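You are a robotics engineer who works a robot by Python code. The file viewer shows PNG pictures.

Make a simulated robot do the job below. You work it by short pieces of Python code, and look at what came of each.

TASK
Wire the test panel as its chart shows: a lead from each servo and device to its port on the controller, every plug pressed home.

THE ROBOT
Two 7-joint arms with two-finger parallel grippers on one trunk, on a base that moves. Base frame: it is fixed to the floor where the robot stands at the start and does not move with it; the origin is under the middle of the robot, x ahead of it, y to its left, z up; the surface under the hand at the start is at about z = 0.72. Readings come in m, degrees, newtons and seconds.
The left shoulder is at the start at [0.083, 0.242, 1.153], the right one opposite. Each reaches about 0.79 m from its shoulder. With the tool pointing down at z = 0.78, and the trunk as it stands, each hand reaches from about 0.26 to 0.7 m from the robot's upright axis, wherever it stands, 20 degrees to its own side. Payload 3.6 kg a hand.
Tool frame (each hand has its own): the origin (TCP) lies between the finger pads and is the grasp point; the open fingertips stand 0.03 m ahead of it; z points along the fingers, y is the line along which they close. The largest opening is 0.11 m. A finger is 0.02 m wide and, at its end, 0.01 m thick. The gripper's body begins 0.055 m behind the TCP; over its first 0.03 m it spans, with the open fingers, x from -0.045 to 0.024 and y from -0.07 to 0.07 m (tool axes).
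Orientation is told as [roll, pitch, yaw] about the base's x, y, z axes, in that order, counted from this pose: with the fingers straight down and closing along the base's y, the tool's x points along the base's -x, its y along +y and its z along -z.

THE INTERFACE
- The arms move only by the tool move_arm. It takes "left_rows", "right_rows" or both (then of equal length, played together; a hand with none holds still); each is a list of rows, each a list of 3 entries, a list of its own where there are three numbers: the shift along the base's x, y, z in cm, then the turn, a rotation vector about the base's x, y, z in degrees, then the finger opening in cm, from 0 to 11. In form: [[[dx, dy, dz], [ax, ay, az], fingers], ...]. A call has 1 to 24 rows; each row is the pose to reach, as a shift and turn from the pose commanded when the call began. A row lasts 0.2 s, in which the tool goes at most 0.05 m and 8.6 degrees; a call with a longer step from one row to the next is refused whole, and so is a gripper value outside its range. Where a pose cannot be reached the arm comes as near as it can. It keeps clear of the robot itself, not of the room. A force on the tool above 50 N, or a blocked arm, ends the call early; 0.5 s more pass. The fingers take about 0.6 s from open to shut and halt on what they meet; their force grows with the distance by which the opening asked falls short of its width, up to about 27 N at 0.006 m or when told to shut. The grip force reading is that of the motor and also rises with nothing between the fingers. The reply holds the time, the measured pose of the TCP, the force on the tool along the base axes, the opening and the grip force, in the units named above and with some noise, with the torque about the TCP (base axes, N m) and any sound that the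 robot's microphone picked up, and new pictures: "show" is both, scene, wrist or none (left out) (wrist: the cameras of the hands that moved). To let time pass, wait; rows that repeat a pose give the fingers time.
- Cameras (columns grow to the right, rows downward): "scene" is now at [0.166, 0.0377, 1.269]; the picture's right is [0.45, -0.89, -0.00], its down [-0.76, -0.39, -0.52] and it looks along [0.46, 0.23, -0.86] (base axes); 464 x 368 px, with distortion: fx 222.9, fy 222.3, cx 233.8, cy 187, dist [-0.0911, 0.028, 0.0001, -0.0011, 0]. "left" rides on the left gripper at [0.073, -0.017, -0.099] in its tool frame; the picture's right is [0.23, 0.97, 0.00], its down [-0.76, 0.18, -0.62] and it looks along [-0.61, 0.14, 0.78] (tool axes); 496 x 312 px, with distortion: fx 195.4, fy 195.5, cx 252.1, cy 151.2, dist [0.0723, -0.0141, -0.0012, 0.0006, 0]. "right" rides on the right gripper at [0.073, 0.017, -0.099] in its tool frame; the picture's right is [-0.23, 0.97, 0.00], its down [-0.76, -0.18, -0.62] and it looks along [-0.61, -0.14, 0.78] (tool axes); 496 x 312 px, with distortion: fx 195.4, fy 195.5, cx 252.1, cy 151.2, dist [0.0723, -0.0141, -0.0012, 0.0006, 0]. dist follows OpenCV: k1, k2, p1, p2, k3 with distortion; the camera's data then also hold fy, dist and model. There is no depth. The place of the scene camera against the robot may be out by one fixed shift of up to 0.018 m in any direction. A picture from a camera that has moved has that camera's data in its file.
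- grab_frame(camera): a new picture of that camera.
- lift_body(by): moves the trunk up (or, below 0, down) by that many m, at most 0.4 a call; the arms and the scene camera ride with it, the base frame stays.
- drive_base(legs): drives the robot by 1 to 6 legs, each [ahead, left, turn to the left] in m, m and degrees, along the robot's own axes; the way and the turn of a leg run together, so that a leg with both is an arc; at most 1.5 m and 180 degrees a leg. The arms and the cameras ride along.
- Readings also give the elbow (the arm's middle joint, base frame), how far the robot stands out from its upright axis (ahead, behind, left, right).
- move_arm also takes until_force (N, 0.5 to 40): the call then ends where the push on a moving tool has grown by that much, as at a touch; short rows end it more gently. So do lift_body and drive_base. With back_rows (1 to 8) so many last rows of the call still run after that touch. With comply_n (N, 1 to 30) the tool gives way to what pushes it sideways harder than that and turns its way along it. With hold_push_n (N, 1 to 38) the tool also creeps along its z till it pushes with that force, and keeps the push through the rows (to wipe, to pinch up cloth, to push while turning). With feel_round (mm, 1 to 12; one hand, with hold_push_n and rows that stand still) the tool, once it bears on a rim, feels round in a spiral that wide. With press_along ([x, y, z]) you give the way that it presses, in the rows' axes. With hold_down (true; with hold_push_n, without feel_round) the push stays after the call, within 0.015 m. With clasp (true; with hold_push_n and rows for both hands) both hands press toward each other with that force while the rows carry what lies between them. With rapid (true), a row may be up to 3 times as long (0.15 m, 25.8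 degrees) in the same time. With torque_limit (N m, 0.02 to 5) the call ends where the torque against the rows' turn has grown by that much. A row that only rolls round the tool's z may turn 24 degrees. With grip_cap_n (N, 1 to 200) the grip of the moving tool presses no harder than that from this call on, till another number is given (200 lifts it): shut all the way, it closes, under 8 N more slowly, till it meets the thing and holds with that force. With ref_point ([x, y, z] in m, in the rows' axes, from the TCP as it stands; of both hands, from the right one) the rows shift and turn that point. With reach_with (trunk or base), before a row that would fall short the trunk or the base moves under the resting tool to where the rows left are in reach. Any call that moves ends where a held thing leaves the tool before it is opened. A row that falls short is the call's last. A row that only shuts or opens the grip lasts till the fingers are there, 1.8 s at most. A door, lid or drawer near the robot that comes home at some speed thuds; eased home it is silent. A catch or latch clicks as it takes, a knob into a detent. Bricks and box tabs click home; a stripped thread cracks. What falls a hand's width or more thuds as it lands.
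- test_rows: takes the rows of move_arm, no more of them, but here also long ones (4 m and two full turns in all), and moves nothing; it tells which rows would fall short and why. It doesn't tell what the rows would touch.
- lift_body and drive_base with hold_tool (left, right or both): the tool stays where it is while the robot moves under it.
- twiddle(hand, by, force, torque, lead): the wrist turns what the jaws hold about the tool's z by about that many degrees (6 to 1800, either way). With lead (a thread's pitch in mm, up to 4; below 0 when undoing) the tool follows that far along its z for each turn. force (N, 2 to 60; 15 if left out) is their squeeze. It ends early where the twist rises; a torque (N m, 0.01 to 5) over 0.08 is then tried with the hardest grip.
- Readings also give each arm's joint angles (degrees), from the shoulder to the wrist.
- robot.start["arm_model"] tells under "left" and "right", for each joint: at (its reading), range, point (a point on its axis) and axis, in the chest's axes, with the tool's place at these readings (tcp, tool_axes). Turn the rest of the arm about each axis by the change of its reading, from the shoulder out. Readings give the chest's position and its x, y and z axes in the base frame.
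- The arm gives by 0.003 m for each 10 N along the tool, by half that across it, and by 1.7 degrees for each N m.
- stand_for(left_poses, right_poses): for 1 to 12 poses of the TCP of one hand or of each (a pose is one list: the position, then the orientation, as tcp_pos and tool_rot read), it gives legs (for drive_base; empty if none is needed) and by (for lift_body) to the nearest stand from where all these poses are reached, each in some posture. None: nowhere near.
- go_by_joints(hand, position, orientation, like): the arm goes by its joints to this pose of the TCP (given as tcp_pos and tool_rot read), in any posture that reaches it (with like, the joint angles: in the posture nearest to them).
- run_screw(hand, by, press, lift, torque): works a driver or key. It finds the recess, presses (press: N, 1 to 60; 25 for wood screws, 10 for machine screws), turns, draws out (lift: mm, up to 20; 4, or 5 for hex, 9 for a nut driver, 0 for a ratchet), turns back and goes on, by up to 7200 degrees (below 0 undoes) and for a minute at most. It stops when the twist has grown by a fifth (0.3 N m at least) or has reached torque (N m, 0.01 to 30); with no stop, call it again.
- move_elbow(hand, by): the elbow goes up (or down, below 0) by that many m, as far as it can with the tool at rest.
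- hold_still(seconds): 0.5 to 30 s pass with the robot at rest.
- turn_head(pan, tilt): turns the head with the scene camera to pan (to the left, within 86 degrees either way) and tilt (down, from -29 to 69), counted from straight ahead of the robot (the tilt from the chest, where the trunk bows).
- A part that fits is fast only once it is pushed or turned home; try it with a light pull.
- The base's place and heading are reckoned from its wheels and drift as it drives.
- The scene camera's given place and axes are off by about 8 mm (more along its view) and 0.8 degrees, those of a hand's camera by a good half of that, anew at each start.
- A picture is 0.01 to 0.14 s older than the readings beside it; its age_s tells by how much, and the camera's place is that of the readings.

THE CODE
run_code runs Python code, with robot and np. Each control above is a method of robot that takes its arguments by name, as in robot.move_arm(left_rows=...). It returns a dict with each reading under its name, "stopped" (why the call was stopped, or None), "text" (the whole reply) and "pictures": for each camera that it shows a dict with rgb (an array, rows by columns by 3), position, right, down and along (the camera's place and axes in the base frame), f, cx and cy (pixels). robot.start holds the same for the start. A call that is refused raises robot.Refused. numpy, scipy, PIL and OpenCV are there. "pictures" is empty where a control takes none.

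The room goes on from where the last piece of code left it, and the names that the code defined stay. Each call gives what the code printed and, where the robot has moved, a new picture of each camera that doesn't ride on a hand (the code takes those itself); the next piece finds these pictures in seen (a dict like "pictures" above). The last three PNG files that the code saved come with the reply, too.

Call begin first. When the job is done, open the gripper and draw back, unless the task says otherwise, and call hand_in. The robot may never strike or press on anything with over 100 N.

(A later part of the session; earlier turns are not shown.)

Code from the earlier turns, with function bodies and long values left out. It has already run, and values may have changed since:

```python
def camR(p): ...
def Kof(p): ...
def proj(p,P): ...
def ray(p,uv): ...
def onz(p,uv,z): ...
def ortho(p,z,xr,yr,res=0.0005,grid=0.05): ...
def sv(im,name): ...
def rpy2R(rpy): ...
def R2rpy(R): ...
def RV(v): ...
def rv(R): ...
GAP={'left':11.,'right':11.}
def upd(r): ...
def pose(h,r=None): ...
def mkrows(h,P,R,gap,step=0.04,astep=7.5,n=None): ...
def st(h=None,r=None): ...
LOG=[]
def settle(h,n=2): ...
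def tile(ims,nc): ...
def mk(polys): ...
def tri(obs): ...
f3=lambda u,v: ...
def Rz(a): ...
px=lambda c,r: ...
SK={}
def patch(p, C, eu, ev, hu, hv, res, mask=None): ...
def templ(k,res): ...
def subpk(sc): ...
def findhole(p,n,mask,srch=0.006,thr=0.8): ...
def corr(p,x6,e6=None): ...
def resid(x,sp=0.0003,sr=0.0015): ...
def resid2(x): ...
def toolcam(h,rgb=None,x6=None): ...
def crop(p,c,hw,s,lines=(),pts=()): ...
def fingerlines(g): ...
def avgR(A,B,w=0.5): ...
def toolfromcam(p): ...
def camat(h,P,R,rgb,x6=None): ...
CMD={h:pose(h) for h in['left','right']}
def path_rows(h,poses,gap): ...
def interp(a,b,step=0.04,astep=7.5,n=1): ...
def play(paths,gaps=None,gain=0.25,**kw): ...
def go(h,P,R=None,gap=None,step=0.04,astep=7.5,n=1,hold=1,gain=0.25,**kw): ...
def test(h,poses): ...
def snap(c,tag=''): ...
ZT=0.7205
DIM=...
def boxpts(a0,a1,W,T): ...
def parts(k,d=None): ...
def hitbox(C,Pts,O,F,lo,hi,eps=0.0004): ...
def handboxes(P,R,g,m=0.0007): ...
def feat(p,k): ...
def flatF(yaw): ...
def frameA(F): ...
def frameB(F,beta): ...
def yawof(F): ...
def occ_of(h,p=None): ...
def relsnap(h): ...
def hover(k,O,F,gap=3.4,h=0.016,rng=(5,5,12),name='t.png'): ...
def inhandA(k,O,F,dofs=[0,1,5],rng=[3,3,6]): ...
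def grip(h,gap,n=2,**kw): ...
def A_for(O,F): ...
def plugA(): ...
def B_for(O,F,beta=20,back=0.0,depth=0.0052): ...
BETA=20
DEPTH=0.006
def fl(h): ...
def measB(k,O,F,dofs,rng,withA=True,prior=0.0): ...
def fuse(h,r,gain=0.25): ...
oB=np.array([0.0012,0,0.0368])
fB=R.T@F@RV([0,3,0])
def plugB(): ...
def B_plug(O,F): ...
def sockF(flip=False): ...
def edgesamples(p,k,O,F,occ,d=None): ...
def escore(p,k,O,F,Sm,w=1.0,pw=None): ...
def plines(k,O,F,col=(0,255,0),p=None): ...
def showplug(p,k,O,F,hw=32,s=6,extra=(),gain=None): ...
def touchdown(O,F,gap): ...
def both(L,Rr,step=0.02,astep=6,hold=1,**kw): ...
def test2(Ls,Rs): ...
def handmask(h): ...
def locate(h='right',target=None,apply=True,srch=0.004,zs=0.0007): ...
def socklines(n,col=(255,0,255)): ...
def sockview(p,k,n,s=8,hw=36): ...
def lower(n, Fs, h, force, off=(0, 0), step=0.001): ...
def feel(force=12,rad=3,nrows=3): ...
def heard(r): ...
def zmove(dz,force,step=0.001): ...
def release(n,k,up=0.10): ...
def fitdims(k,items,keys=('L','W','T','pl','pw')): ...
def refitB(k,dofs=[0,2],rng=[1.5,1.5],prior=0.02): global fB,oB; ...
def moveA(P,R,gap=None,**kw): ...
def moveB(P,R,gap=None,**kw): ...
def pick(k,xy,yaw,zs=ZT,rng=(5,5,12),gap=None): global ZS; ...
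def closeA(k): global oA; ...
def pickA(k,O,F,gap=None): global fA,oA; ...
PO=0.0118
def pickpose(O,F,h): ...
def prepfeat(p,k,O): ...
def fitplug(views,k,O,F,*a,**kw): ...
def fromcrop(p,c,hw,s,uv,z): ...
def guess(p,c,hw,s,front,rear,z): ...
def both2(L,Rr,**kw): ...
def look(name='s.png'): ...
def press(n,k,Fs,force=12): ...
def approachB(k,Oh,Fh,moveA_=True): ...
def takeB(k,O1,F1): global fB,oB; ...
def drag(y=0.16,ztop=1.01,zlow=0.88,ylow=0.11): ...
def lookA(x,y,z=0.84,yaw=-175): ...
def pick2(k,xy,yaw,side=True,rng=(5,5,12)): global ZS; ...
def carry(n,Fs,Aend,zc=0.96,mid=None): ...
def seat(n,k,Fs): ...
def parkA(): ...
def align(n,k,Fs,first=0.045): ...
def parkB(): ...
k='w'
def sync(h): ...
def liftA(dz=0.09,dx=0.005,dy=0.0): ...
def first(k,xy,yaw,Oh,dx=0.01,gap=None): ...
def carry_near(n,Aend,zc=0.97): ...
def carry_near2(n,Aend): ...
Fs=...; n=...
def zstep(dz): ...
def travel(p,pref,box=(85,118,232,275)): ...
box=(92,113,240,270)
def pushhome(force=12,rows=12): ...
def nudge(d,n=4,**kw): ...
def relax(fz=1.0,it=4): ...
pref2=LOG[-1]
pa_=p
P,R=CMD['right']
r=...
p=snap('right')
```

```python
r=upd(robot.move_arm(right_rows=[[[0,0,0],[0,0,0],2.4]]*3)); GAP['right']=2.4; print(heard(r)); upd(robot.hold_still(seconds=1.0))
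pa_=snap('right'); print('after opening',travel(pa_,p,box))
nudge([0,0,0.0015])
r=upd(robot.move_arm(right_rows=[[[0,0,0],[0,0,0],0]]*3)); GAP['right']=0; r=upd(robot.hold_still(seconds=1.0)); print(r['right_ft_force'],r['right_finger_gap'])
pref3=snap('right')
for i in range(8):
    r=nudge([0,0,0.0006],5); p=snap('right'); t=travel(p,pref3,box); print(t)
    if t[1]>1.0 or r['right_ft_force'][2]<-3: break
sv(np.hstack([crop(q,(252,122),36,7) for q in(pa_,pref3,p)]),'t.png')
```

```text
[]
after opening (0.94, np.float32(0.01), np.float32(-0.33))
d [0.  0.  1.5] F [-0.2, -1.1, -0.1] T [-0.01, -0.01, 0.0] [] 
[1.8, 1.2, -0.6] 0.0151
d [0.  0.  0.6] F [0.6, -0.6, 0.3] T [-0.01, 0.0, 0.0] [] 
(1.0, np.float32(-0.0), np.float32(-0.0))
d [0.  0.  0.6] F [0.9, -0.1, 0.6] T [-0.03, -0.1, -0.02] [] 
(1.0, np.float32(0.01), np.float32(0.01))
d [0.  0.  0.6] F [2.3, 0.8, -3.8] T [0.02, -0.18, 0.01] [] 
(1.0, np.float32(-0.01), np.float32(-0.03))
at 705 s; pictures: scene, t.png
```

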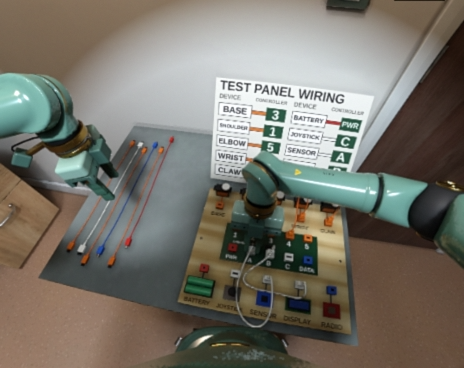

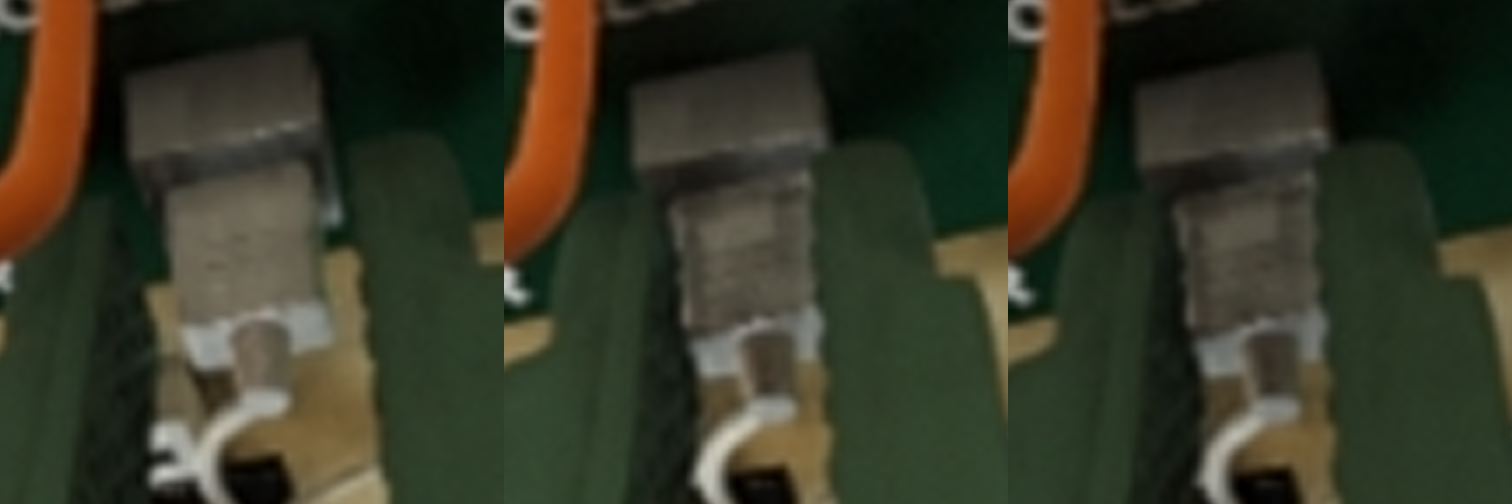

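```python
import inspect, types
names=[n for n,v in globals().items() if isinstance(v,types.FunctionType)]
st()
r=nudge([0,0,-0.0012]); r=nudge([0,0,-0.0008]); sync('right'); st('right')
im=release('A','w'); sv(im,'r.png'); st('right'); look()
```

```text
left [0.4417 0.2683 0.9308] [  0.   -5.  -80.1] F [0.0, -0.8, 0.2] gap 0.0507 g 0.1 J [83, 61, -83, 115, 113, -99, 4] elb [0.24 0.5  1.14] t 705.1 
right [ 0.3636 -0.0531  0.7838] [ 1.000e-01 -2.120e+01  1.703e+02] F [2.3, 0.8, -3.8] gap 0.0151 g 27.1 J [64, 21, -86, 92, -134, 104, 47] elb [ 0.32 -0.33  1.02] t 705.1 
d [ 0.   0.  -1.2] F [1.5, 0.2, 0.2] T [-0.01, -0.11, 0.0] [] 
d [ 0.   0.  -0.8] F [2.3, -1.5, 0.7] T [-0.05, -0.05, 0.02] [] 
right [ 0.3637 -0.0531  0.7838] [  0.  -21.3 170.3] F [2.3, -1.5, 0.7] gap 0.0151 g 27.2 J [64, 21, -86, 92, -134, 104, 47] elb [ 0.32 -0.33  1.02] t 706.9 
right [ 0.3634 -0.0511  0.784 ] [  0.  -21.4 170.3] F [0.0, 0.3, -0.4] gap 0.0301 g 0.0 J [64, 21, -86, 92, -134, 104, 47] elb [ 0.32 -0.33  1.02] t 707.7 
right [ 0.3774 -0.0532  0.9162] [-1.000e-01 -2.130e+01  1.703e+02] F [-0.3, 0.4, -0.5] gap 0.0301 g 0.0 J [77, 23, -81, 103, -126, 116, 49] elb [ 0.35 -0.34  1.08] t 713.3
at 713 s; pictures: scene, r.png, s.png
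```

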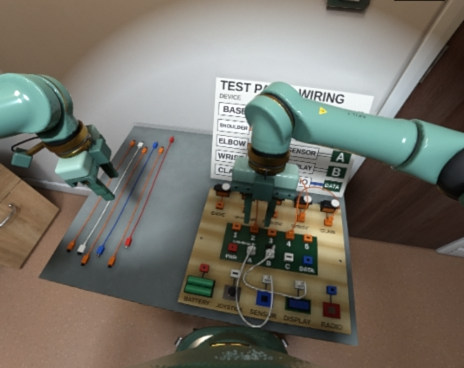

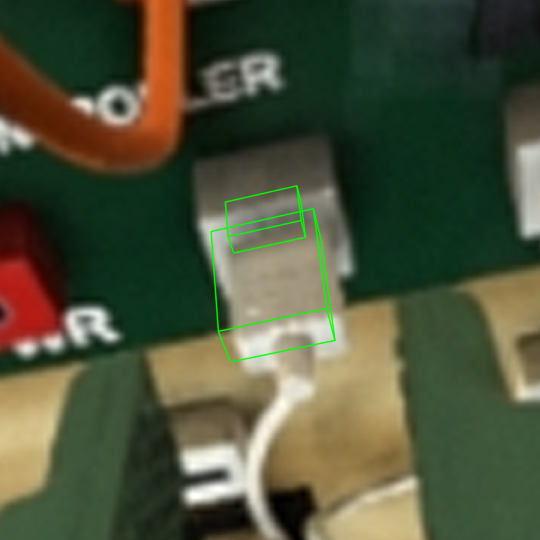

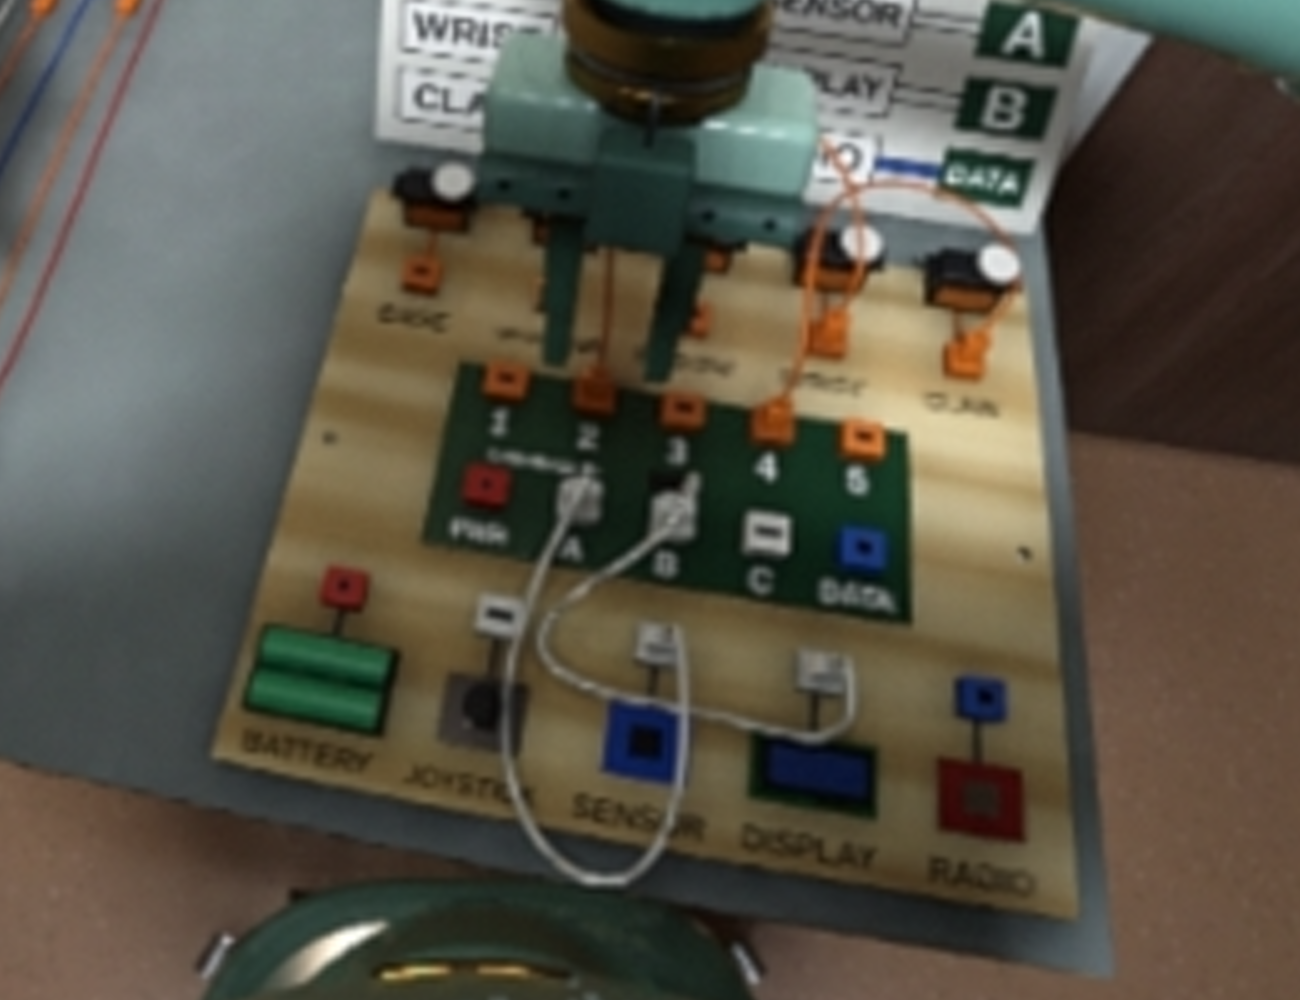

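```python
def toplug(n,k,Fs,up=0.07):
    P,R=B_plug(SK[n],Fs); g=DIM[k]['W']*100+1.4
    moveB(P-R[:,2]*0.035+[0,0,up],R,gap=g,step=0.02,hold=0)
    go('right',P-R[:,2]*0.035,R,step=0.01,hold=2); upd(robot.hold_still(seconds=0.6))
    p,d=locate('right',n); sv(np.hstack([crop(p,(252,110),(90,90),3),showplug(p,k,SK[n],Fs,45,6)]),'t.png'); st('right'); return p
def ontoplug(n,k,Fs):
    P,R=B_plug(SK[n],Fs)
    r=go('right',P-R[:,2]*0.012,R,step=0.006,hold=2,gain=0); p,d=locate('right',n); im1=showplug(p,k,SK[n],Fs,45,6,fl('right'))
    r=go('right',P,R,step=0.004,hold=2,gain=0); p=relsnap('right')
    O,F,s,v=fitplug([(p,occ_of('right',p))],k,SK[n],Fs,[0,1],[2,3],prior=0.01); print('fit',np.round(v,1),round(s,2))
    sv(np.hstack([im1,showplug(p,k,O,F,45,6,fl('right'))]),'t.png'); st('right'); return O,F
def pulltest(lim=2.2,step=0.0006,nmax=9,box=(92,113,240,270),F0=None):
    pref=snap('right'); z0=np.mean([pose('right')[0][2],pref['P'][2]]); tot=0; ok=False
    for i in range(nmax):
        r=nudge([0,0,step]); tot+=step; p=snap('right'); tr=travel(p,pref,box); print('   z',round((r['right_tcp_pos'][2]-z0)*1000,1),'pic',tr)
        if r['right_ft_force'][2]<-lim:
            r=upd(robot.hold_still(seconds=0.6)); print('   mean F',r['right_ft_force'])
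            if r['right_ft_force'][2]<-lim*0.85: ok=True; break
        if r['right_tcp_pos'][2]-z0>0.0018: break
    print('HOLDS' if ok else 'LOOSE?'); return ok,tot
Fs=sockF(True); p=toplug('B','w',Fs,up=0.09)
```

```text
holes {'1': [-1.8, 0.3], 'PWR': [-1.9, 0.3], 'C': [-2.1, -0.3], 'DATA': [-2.5, -0.7], 'BATTERY': [-1.6, 0.4], 'RADIO': [-2.4, -0.9]} corr [ 1.5 -0.1 -0.6]
right [ 0.3702 -0.1007  0.8167] [  0.  -21.4 170.3] F [0.3, 0.1, -0.3] gap 0.0301 g 0.1 J [67, 30, -85, 100, -132, 106, 44] elb [ 0.31 -0.37  1.04] t 717.4
at 717 s; pictures: scene, t.png
```

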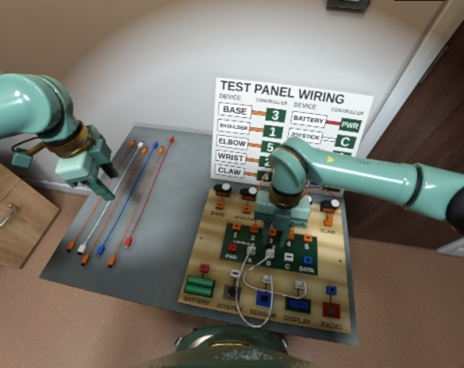

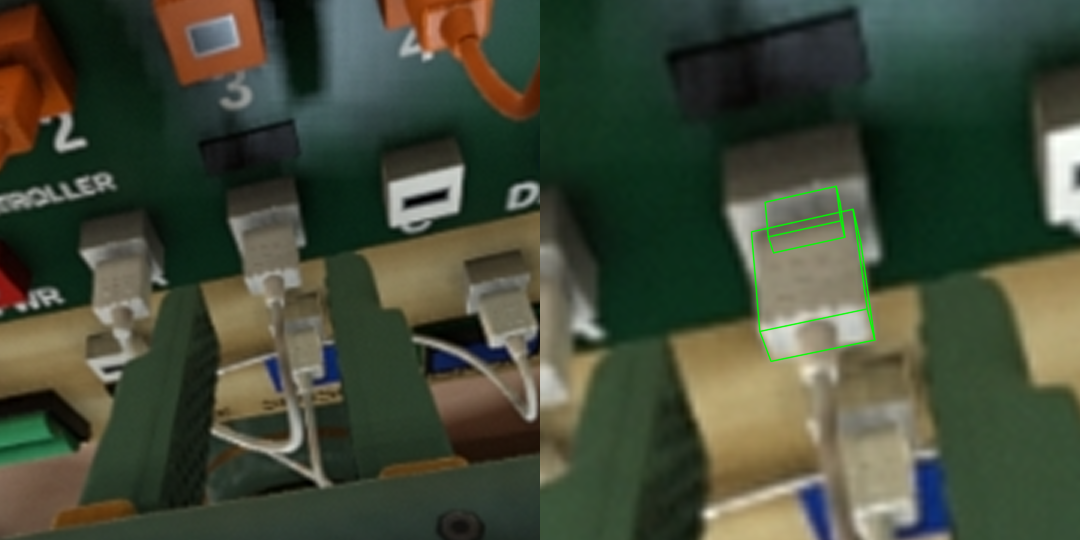

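```python
O,F=ontoplug('B','w',Fs)
```

```text
holes {'1': [0.2, 0.7], '3': [0.1, 0.3], 'PWR': [0.0, 0.8], 'C': [-0.3, 0.1], 'DATA': [-0.8, -0.4], 'BATTERY': [0.6, 0.6], 'RADIO': [-0.7, -0.6]} corr [-0.5 -0.2 -0.6]
fit [-1.1  0.7] 0.27
right [ 0.3561 -0.1006  0.7846] [  0.  -21.4 170.3] F [-0.1, -0.4, 1.1] gap 0.0301 g 0.1 J [63, 29, -86, 98, -134, 103, 46] elb [ 0.31 -0.37  1.02] t 719.8
at 720 s; pictures: scene, t.png
```

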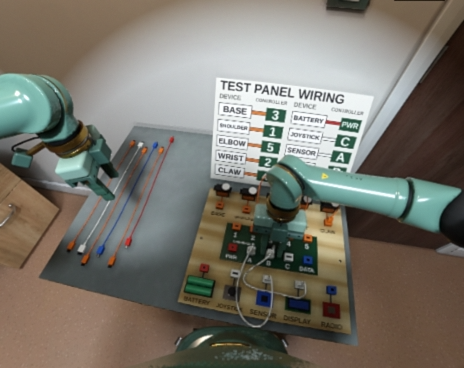

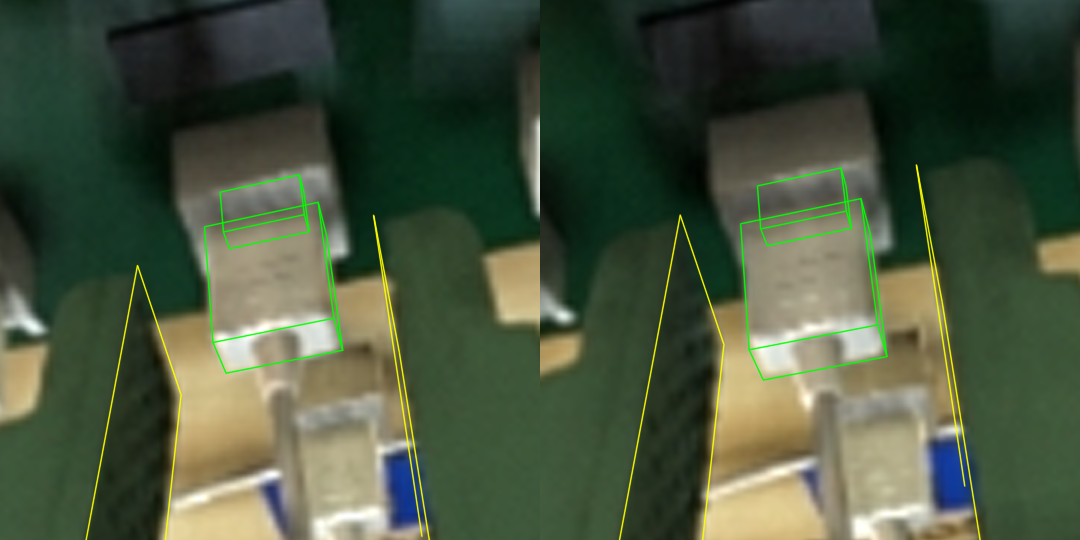

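```python
def closeon(k):
    grip('right',DIM[k]['W']*100+0.3,2); return grip('right',0,3)
def easeoff():
    for i in range(5):
        r=nudge([0,0,-0.0008])
        if r['right_ft_force'][2]>1.0: break
    sync('right')
closeon('w'); ok,tot=pulltest()
```

```text
right [ 0.3558 -0.0991  0.7845] [  0.  -21.4 170.3] F [-1.5, 0.3, 0.0] gap 0.0192 g 0.0 J [63, 29, -86, 98, -134, 103, 46] elb [ 0.31 -0.37  1.02] t 720.6 
right [ 0.3555 -0.0988  0.7843] [  0.  -21.4 170.3] F [-0.6, 0.1, 0.7] gap 0.015 g 27.5 J [63, 29, -86, 98, -134, 103, 46] elb [ 0.31 -0.37  1.02] t 721.6 
d [0.  0.  0.6] F [-1.1, -0.4, 0.3] T [0.02, 0.0, 0.01] [] 
   z -0.0 pic (1.0, np.float32(-0.05), np.float32(-0.02))
d [0.  0.  0.6] F [-0.2, -0.9, -3.5] T [-0.02, -0.02, -0.01] [] 
   z 0.1 pic (0.99, np.float32(0.02), np.float32(0.02))
   mean F [-2.2, -0.2, -2.2]
HOLDS
at 724 s; pictures: scene
```

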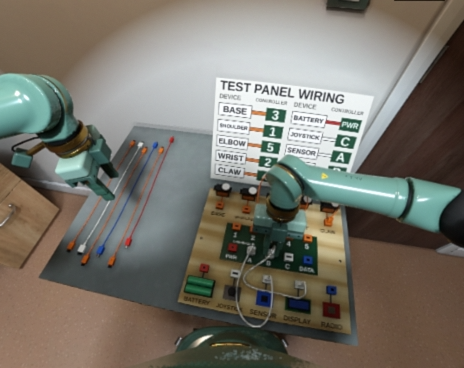

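```python
pref=LOG[-1]; r=nudge([0.0002,0,0.0004]); r=upd(robot.hold_still(seconds=0.8)); print(r['right_ft_force'],travel(snap('right'),pref,(92,113,240,270)))
easeoff(); im=release('B','w',up=0.09); sv(im,'r.png')
p=toplug('SENSOR','w',Fs,up=0.09)
```

```text
d [0.2 0.  0.4] F [-1.0, 0.9, -2.7] T [0.0, -0.01, 0.0] [] 
[-0.1, 0.4, -2.3] (1.0, np.float32(0.06), np.float32(-0.01))
d [ 0.   0.  -0.8] F [-1.1, 0.7, -3.2] T [-0.03, -0.02, 0.01] [] 
d [ 0.   0.  -0.8] F [-0.6, -0.1, 0.1] T [-0.03, 0.03, -0.01] [] 
d [ 0.   0.  -0.8] F [-1.6, -0.4, 0.7] T [-0.01, 0.06, 0.0] [] 
d [ 0.   0.  -0.8] F [-2.3, -0.3, 1.0] T [0.03, 0.05, -0.01] [] 
d [ 0.   0.  -0.8] F [-1.6, -0.9, 5.3] T [0.04, 0.08, -0.03] [] 
right [ 0.3557 -0.0986  0.7846] [ 1.000e-01 -2.150e+01  1.703e+02] F [0.4, 0.8, -0.5] gap 0.0298 g 0.0 J [63, 29, -86, 98, -134, 103, 46] elb [ 0.31 -0.37  1.02] t 731.9 
holes {'PWR': [-1.7, 1.9], 'BATTERY': [-2.3, 2.2], 'JOYSTICK': [-1.8, 1.5], 'RADIO': [-1.6, -0.9]} corr [ 0.6 -0.6 -1.2]
right [ 0.3079 -0.0914  0.8107] [  0.  -21.2 169.9] F [0.7, 0.0, -0.4] gap 0.0298 g 0.1 J [63, 32, -87, 111, -135, 104, 56] elb [ 0.3  -0.38  1.02] t 741.3
at 741 s; pictures: scene, r.png, t.png
```

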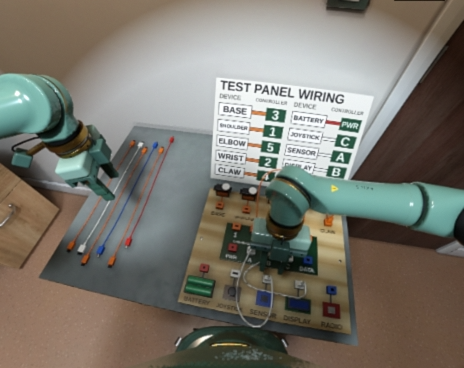

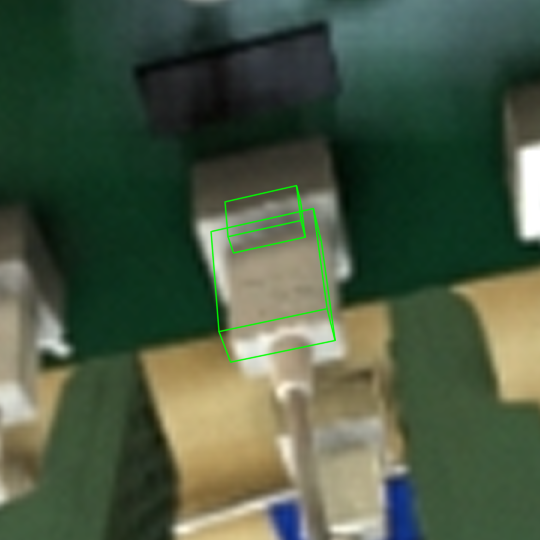

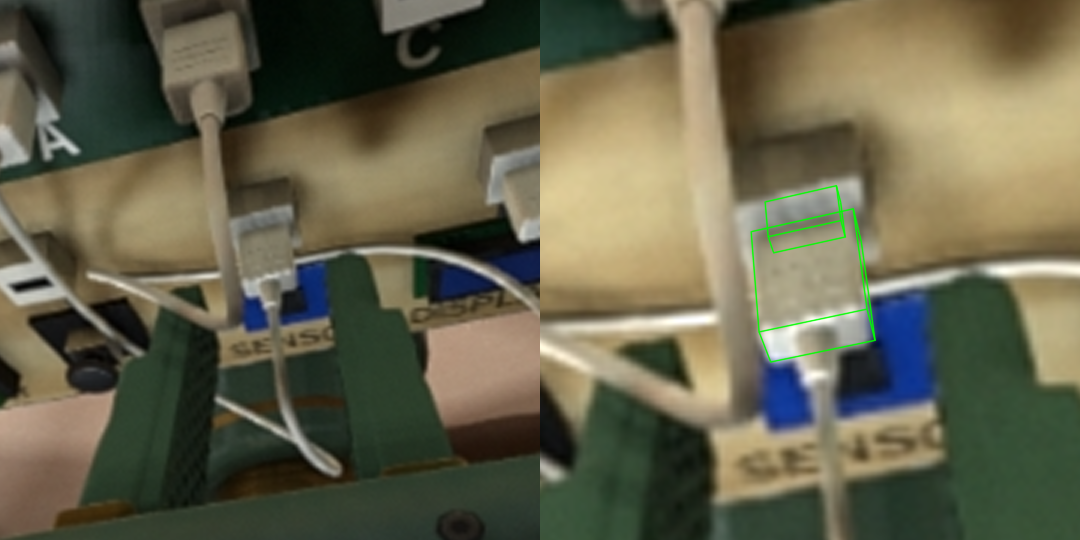

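```python
O,F=ontoplug('SENSOR','w',Fs); p=snap('right'); sv(crop(p,(252,120),(110,90),4),'r.png')
```

```text
holes {'PWR': [-0.9, -0.1], 'BATTERY': [-1.2, -0.2], 'JOYSTICK': [-0.6, 0.1], 'RADIO': [-0.3, -1.0]} corr [ 0.5  0.6 -0.4]
fit [-1.2 -0.1] 0.35
right [ 0.2946 -0.0887  0.7796] [ 1.000e-01 -2.120e+01  1.699e+02] F [-0.8, 0.3, 0.2] gap 0.0298 g 0.2 J [58, 31, -88, 109, -139, 102, 56] elb [ 0.29 -0.38  1.01] t 743.8
at 744 s; pictures: scene, t.png, r.png
```

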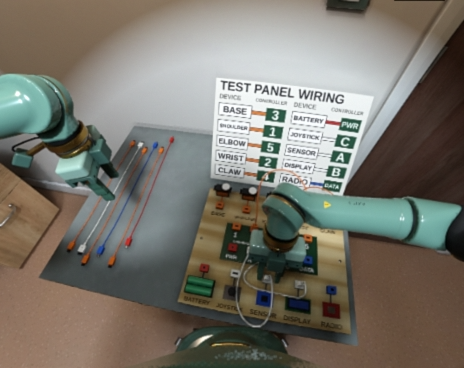

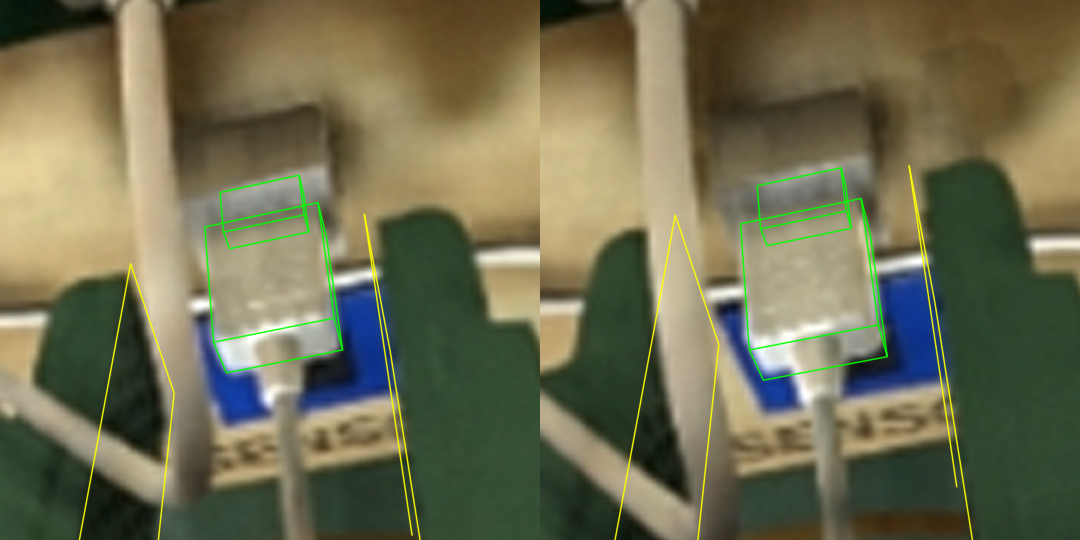

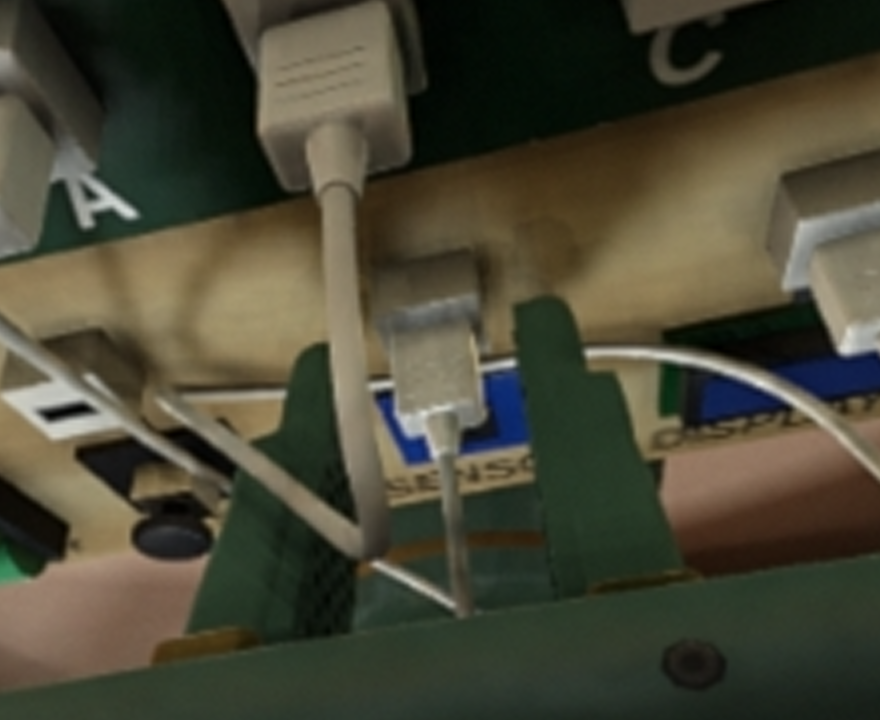

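```python
closeon('w'); ok,tot=pulltest(lim=2.5,box=(92,113,246,272))
```

```text
right [ 0.2932 -0.0883  0.7791] [ 1.000e-01 -2.120e+01  1.699e+02] F [0.0, -0.2, 0.2] gap 0.019 g 0.1 J [58, 31, -88, 109, -139, 102, 56] elb [ 0.29 -0.38  1.  ] t 744.5 
right [ 0.2934 -0.0881  0.7793] [  0.  -21.2 169.9] F [-1.4, 1.5, 0.5] gap 0.0148 g 27.0 J [58, 31, -88, 109, -139, 102, 56] elb [ 0.29 -0.38  1.01] t 745.5 
d [0.  0.  0.6] F [-0.4, 0.9, -0.2] T [0.02, 0.05, -0.02] [] 
   z 0.1 pic (1.0, np.float32(0.01), np.float32(-0.02))
d [0.  0.  0.6] F [-1.0, 0.7, -3.7] T [0.0, -0.05, 0.03] [] 
   z 0.2 pic (1.0, np.float32(0.01), np.float32(-0.02))
   mean F [-0.7, -0.2, -3.6]
HOLDS
at 748 s; pictures: scene
```

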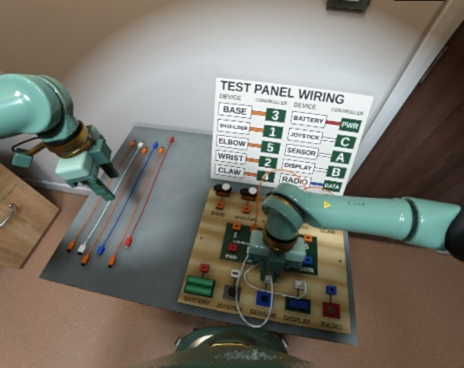

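```python
easeoff(); im=release('SENSOR','w',up=0.10); sv(im,'r.png')
p=toplug('DISPLAY','w',Fs,up=0.10)
```

```text
d [ 0.   0.  -0.8] F [-1.0, -0.1, -0.3] T [-0.02, 0.03, 0.01] [] 
d [ 0.   0.  -0.8] F [-1.6, -0.4, 1.8] T [-0.03, 0.07, 0.03] [] 
right [ 0.2936 -0.0888  0.7799] [  0.2 -21.3 170. ] F [0.0, -0.2, -0.4] gap 0.0298 g 0.1 J [58, 31, -88, 109, -139, 102, 56] elb [ 0.29 -0.38  1.01] t 750.5 
holes {'C': [-1.7, 0.4], 'BATTERY': [-2.5, 1.2], 'RADIO': [-1.6, -0.2]} corr [ 1.4 -0.3 -0.4]
right [ 0.2958 -0.1693  0.8116] [  0.2 -21.3 170. ] F [-0.2, -0.7, -0.2] gap 0.0298 g 0.0 J [61, 46, -86, 119, -134, 102, 50] elb [ 0.26 -0.44  1.05] t 760.8
at 761 s; pictures: scene, r.png, t.png
```

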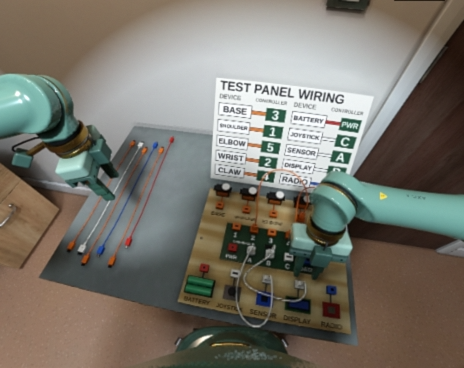

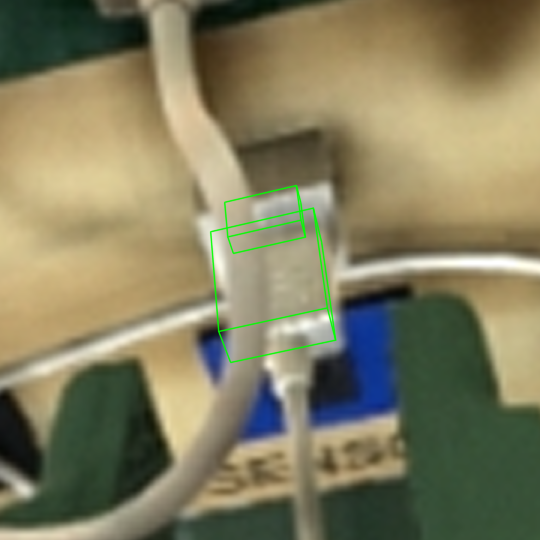

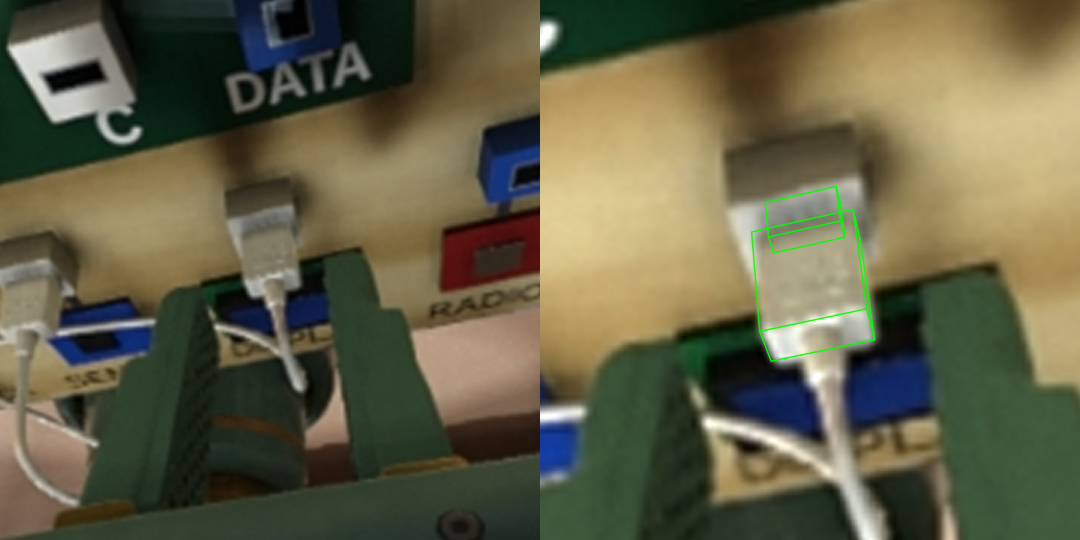

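```python
O,F=ontoplug('DISPLAY','w',Fs); closeon('w'); ok,tot=pulltest(lim=2.5)
if ok:
    easeoff(); im=release('DISPLAY','w',up=0.12); sv(im,'r.png'); look()
```

```text
holes {'C': [-0.2, -0.4], 'DATA': [-0.1, -0.2], 'RADIO': [0.4, -0.5]} corr [0.2 0.3 0.1]
fit [-1.3 -0.8] 0.41
right [ 0.2796 -0.1663  0.7797] [  0.2 -21.4 170. ] F [-0.3, -0.2, 0.2] gap 0.0298 g 0.1 J [57, 45, -88, 117, -138, 98, 51] elb [ 0.26 -0.44  1.03] t 763.4 
right [ 0.2795 -0.1663  0.7797] [ -0.2 -21.3 170.4] F [-0.4, 0.1, -0.3] gap 0.0185 g 0.1 J [57, 45, -88, 117, -137, 98, 51] elb [ 0.25 -0.44  1.03] t 764.3 
right [ 0.2797 -0.1664  0.7795] [-1.000e-01 -2.140e+01  1.704e+02] F [-1.4, 0.0, 1.2] gap 0.0146 g 26.7 J [57, 45, -88, 117, -137, 98, 51] elb [ 0.25 -0.44  1.03] t 765.3 
d [0.  0.  0.6] F [-1.5, 0.1, 0.5] T [0.0, 0.01, -0.02] [] 
   z 0.3 pic (1.0, np.float32(-0.01), np.float32(-0.01))
d [0.  0.  0.6] F [-2.0, 0.8, -0.4] T [-0.02, 0.02, 0.0] [] 
   z 0.3 pic (1.0, np.float32(-0.02), np.float32(-0.01))
d [0.  0.  0.6] F [-0.5, 0.0, -2.9] T [0.04, -0.02, 0.02] [] 
   z 0.4 pic (0.99, np.float32(0.05), np.float32(-0.04))
   mean F [-1.7, 0.5, -3.0]
HOLDS
d [ 0.   0.  -0.8] F [-0.3, 0.7, -0.7] T [0.04, 0.01, 0.0] [] 
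d [ 0.   0.  -0.8] F [-0.8, -1.3, 2.6] T [0.0, 0.07, 0.0] [] 
right [ 0.2816 -0.165   0.7797] [ -0.3 -21.1 170.5] F [0.5, 0.2, 0.4] gap 0.0301 g 0.1 J [57, 45, -88, 117, -138, 98, 51] elb [ 0.25 -0.44  1.03] t 772.3
at 779 s; pictures: scene, t.png, r.png, s.png
```

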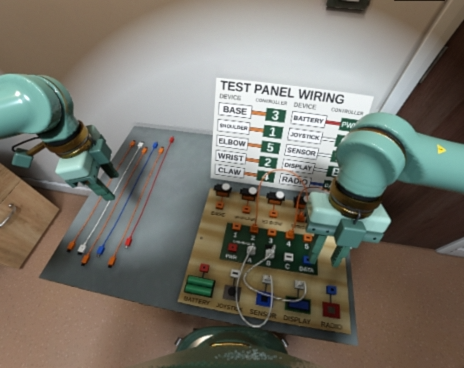

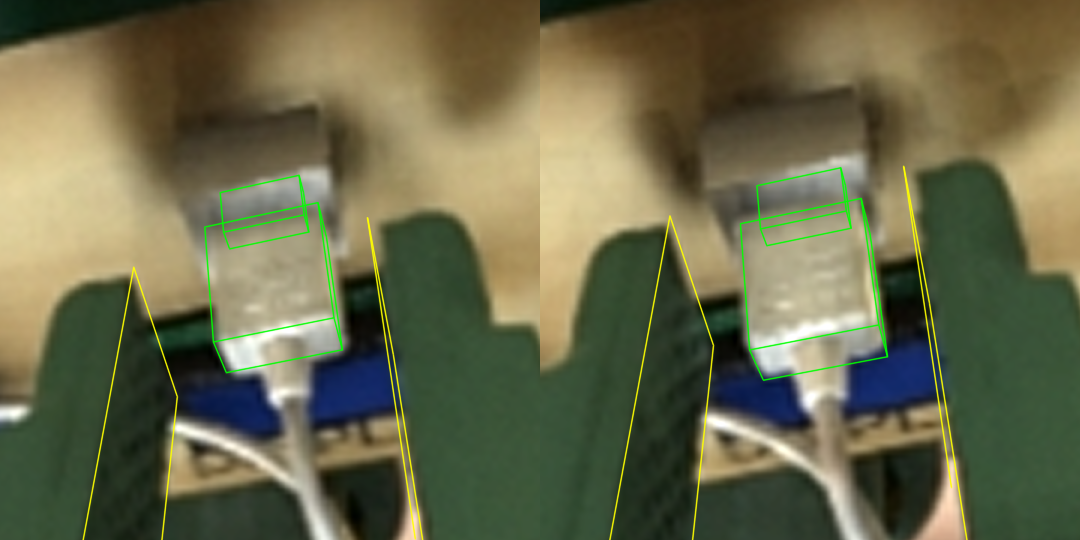

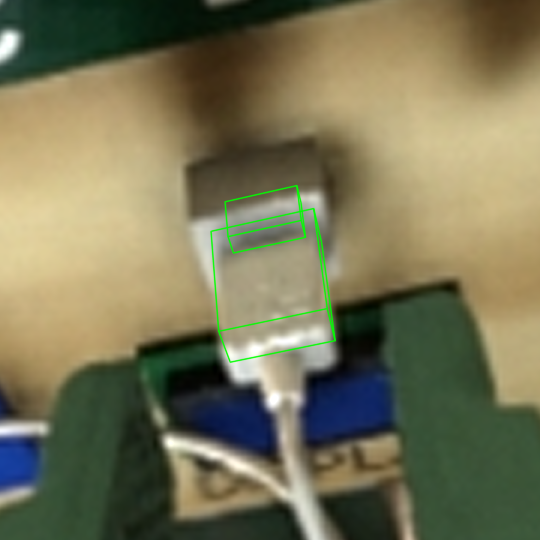

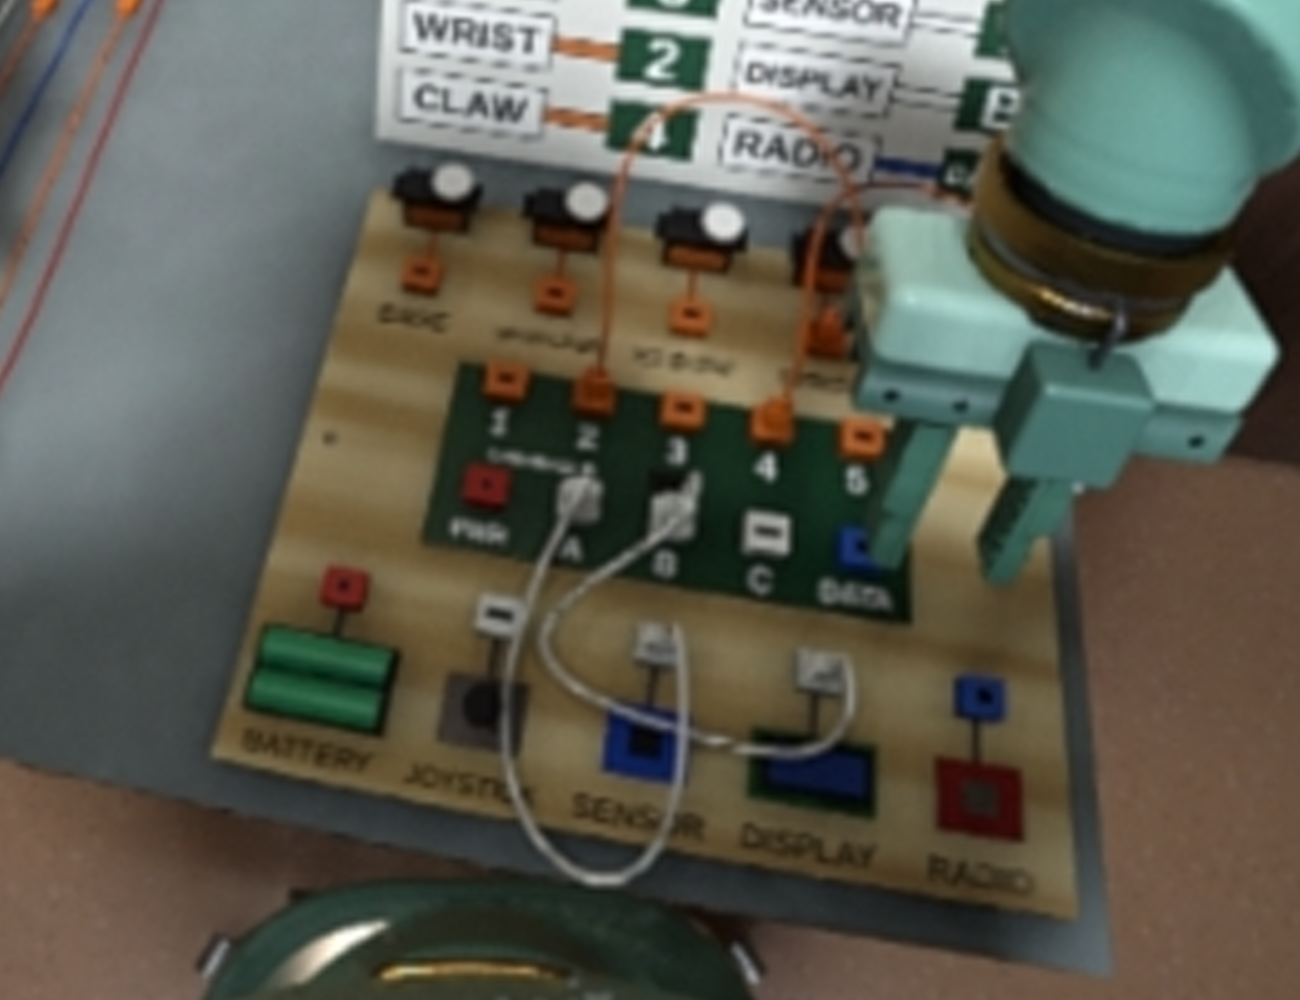

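```python
moveB([0.38,-0.16,0.97],rpy2R([0,10,-110]),gap=3.2,hold=0)
moveB([0.40,-0.08,0.98],rpy2R([0,40,-85]),gap=3.2,hold=0)
k='r'; ZS=ZT; O=np.array([0.369,0.284,ZS+DIM[k]['T']/2]); F=flatF(170)
moveA(*pickpose(O,F,0.05),gap=3.4,hold=2)
p=snap('left'); sv(crop(p,(252,110),(150,100),3.5),'l.png')
O,F=hover(k,O,F,h=0.018,rng=(5,5,12),name='r.png')
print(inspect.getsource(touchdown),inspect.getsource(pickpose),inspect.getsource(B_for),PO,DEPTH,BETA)
```

```text
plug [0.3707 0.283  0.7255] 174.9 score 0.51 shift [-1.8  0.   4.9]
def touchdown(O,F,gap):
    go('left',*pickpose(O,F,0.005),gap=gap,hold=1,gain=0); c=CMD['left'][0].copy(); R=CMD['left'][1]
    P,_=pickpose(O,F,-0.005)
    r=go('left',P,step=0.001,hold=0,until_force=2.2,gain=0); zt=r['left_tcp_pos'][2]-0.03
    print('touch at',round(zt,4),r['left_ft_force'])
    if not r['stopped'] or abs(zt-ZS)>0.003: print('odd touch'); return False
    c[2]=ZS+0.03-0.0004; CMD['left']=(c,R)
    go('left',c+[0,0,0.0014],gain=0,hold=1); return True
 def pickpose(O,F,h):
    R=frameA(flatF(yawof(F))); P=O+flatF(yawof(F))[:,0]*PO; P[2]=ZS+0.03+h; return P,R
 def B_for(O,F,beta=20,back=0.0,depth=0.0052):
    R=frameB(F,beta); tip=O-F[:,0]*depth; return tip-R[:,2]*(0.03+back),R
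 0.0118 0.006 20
at 787 s; pictures: scene, l.png, r.png
```

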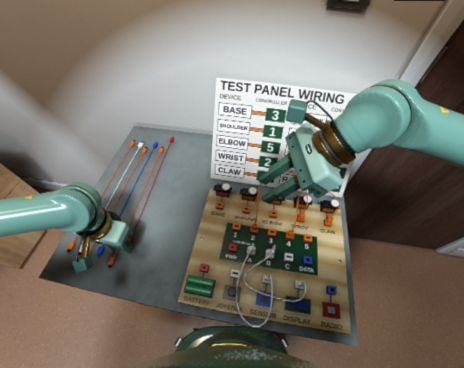

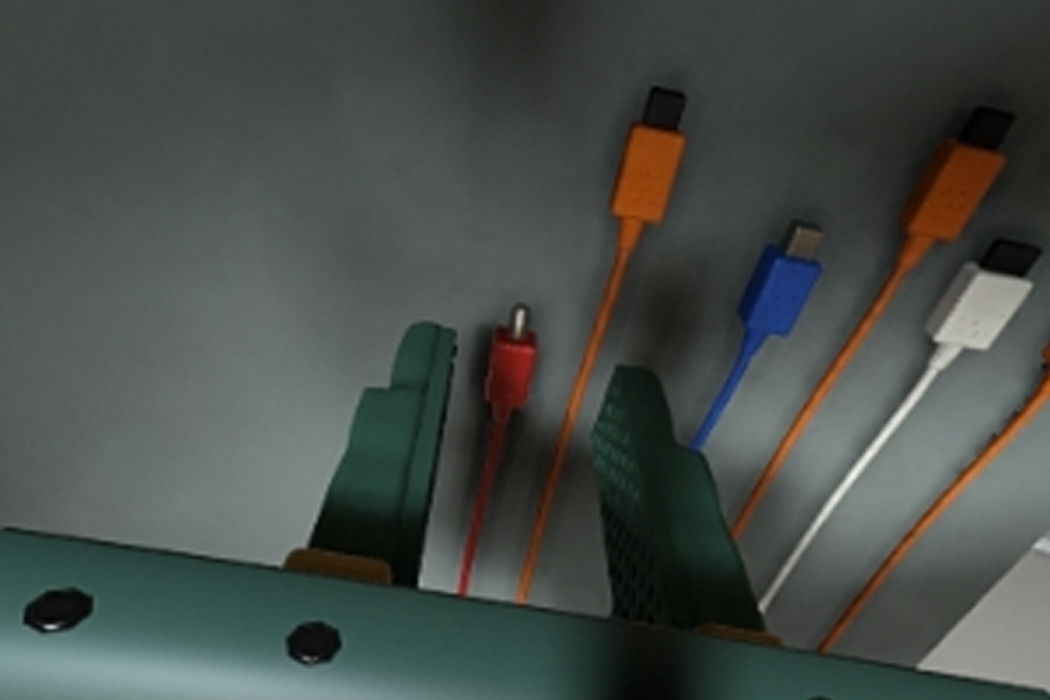

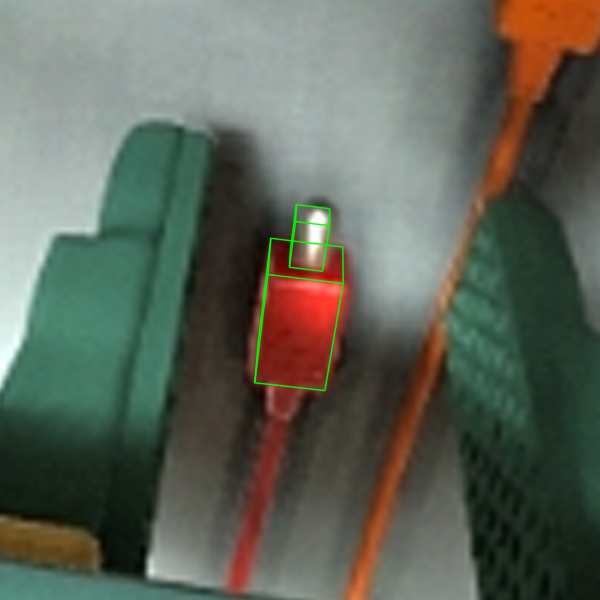

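```python
p=relsnap('left'); c=proj(p,O-F[:,0]*0.006)[0]
sv(np.hstack([crop(p,c,26,12),crop(p,c,26,12,plines(k,O,F,p=p))]),'t.png')
```

```text
at 787 s; pictures: t.png
```

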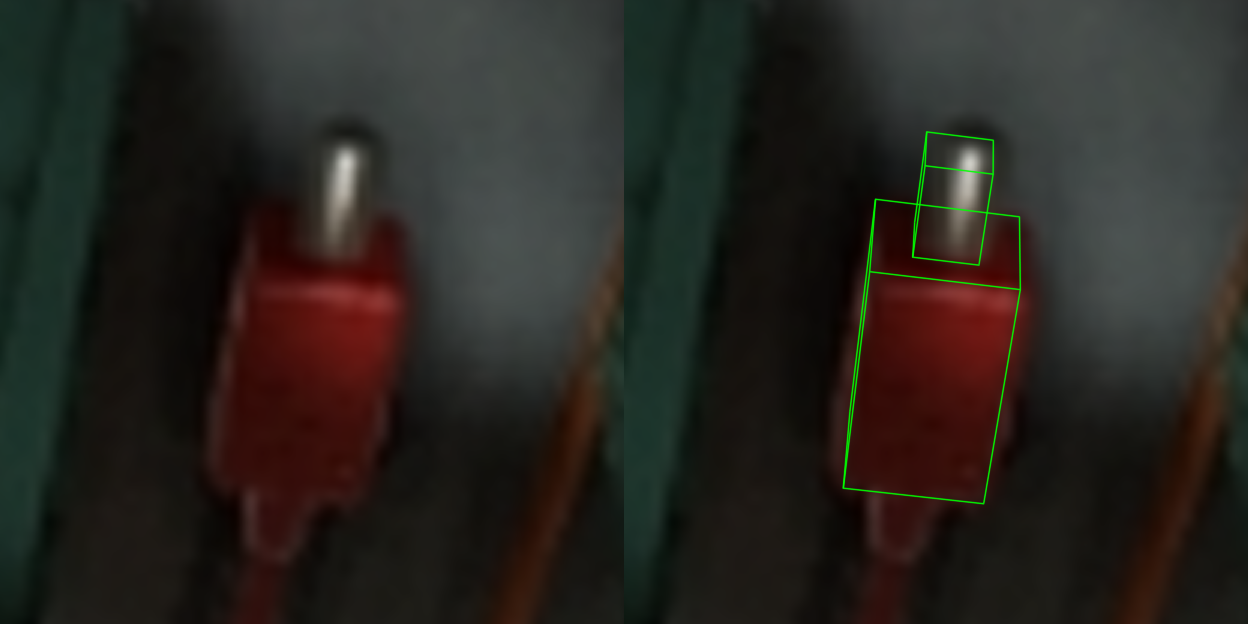

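```python
v_top=p
go('left',CMD['left'][0]+[0,0,0.035],hold=0)
R=Rz(-75)@frameA(F); P=O+R[:,0]*(-0.012)-F[:,0]*0.008; P[2]=0.785
try:
    moveA(P+[0,0,0.02],R,gap=10,hold=0)
except RuntimeError:
    R=Rz(75)@frameA(F); P=O+R[:,0]*(-0.012)-F[:,0]*0.008; P[2]=0.785; moveA(P+[0,0,0.02],R,gap=10,hold=0)
moveA(P,R,hold=3); v_side=relsnap('left'); st('left')
DIM['r']=dict(L=0.02,W=0.012,T=0.012,pl=0.0078,pw=0.005,pt=0.005)
ims=[]
for v in (v_top,v_side):
    O1=O.copy(); O1[2]=ZT+0.006
    O1,F1,s,vv=fitplug([(v,occ_of('left',v))],k,O1,F,[0,1,5],[3,3,5]); print(np.round(O1,4),yawof(F1),s,vv)
    c=proj(v,O1-F1[:,0]*0.006)[0]; q=dict(v,rgb=np.clip(np.asarray(v['rgb'])*1.8,0,255))
    ims.append(np.hstack([crop(q,c,26,11),crop(q,c,26,11,plines(k,O1,F1,p=v))]))
sv(np.vstack(ims),'t.png')
```

```text
left [0.3797 0.2702 0.7837] [  0.   -0.1 -79.9] F [0.7, 0.4, 0.2] gap 0.0999 g 0.0 J [67, 58, -93, 115, 85, -83, 6] elb [0.23 0.49 1.09] t 790.9 
[0.3695 0.283  0.7265] 173.92630980181468 0.5330306471291351 [ 1.17786556  0.23048593 -0.97021005]
[0.3693 0.286  0.7265] 171.73873222558387 0.42606044419169803 [ 1.64331619 -2.41299461 -3.15778763]
at 791 s; pictures: scene, t.png
```

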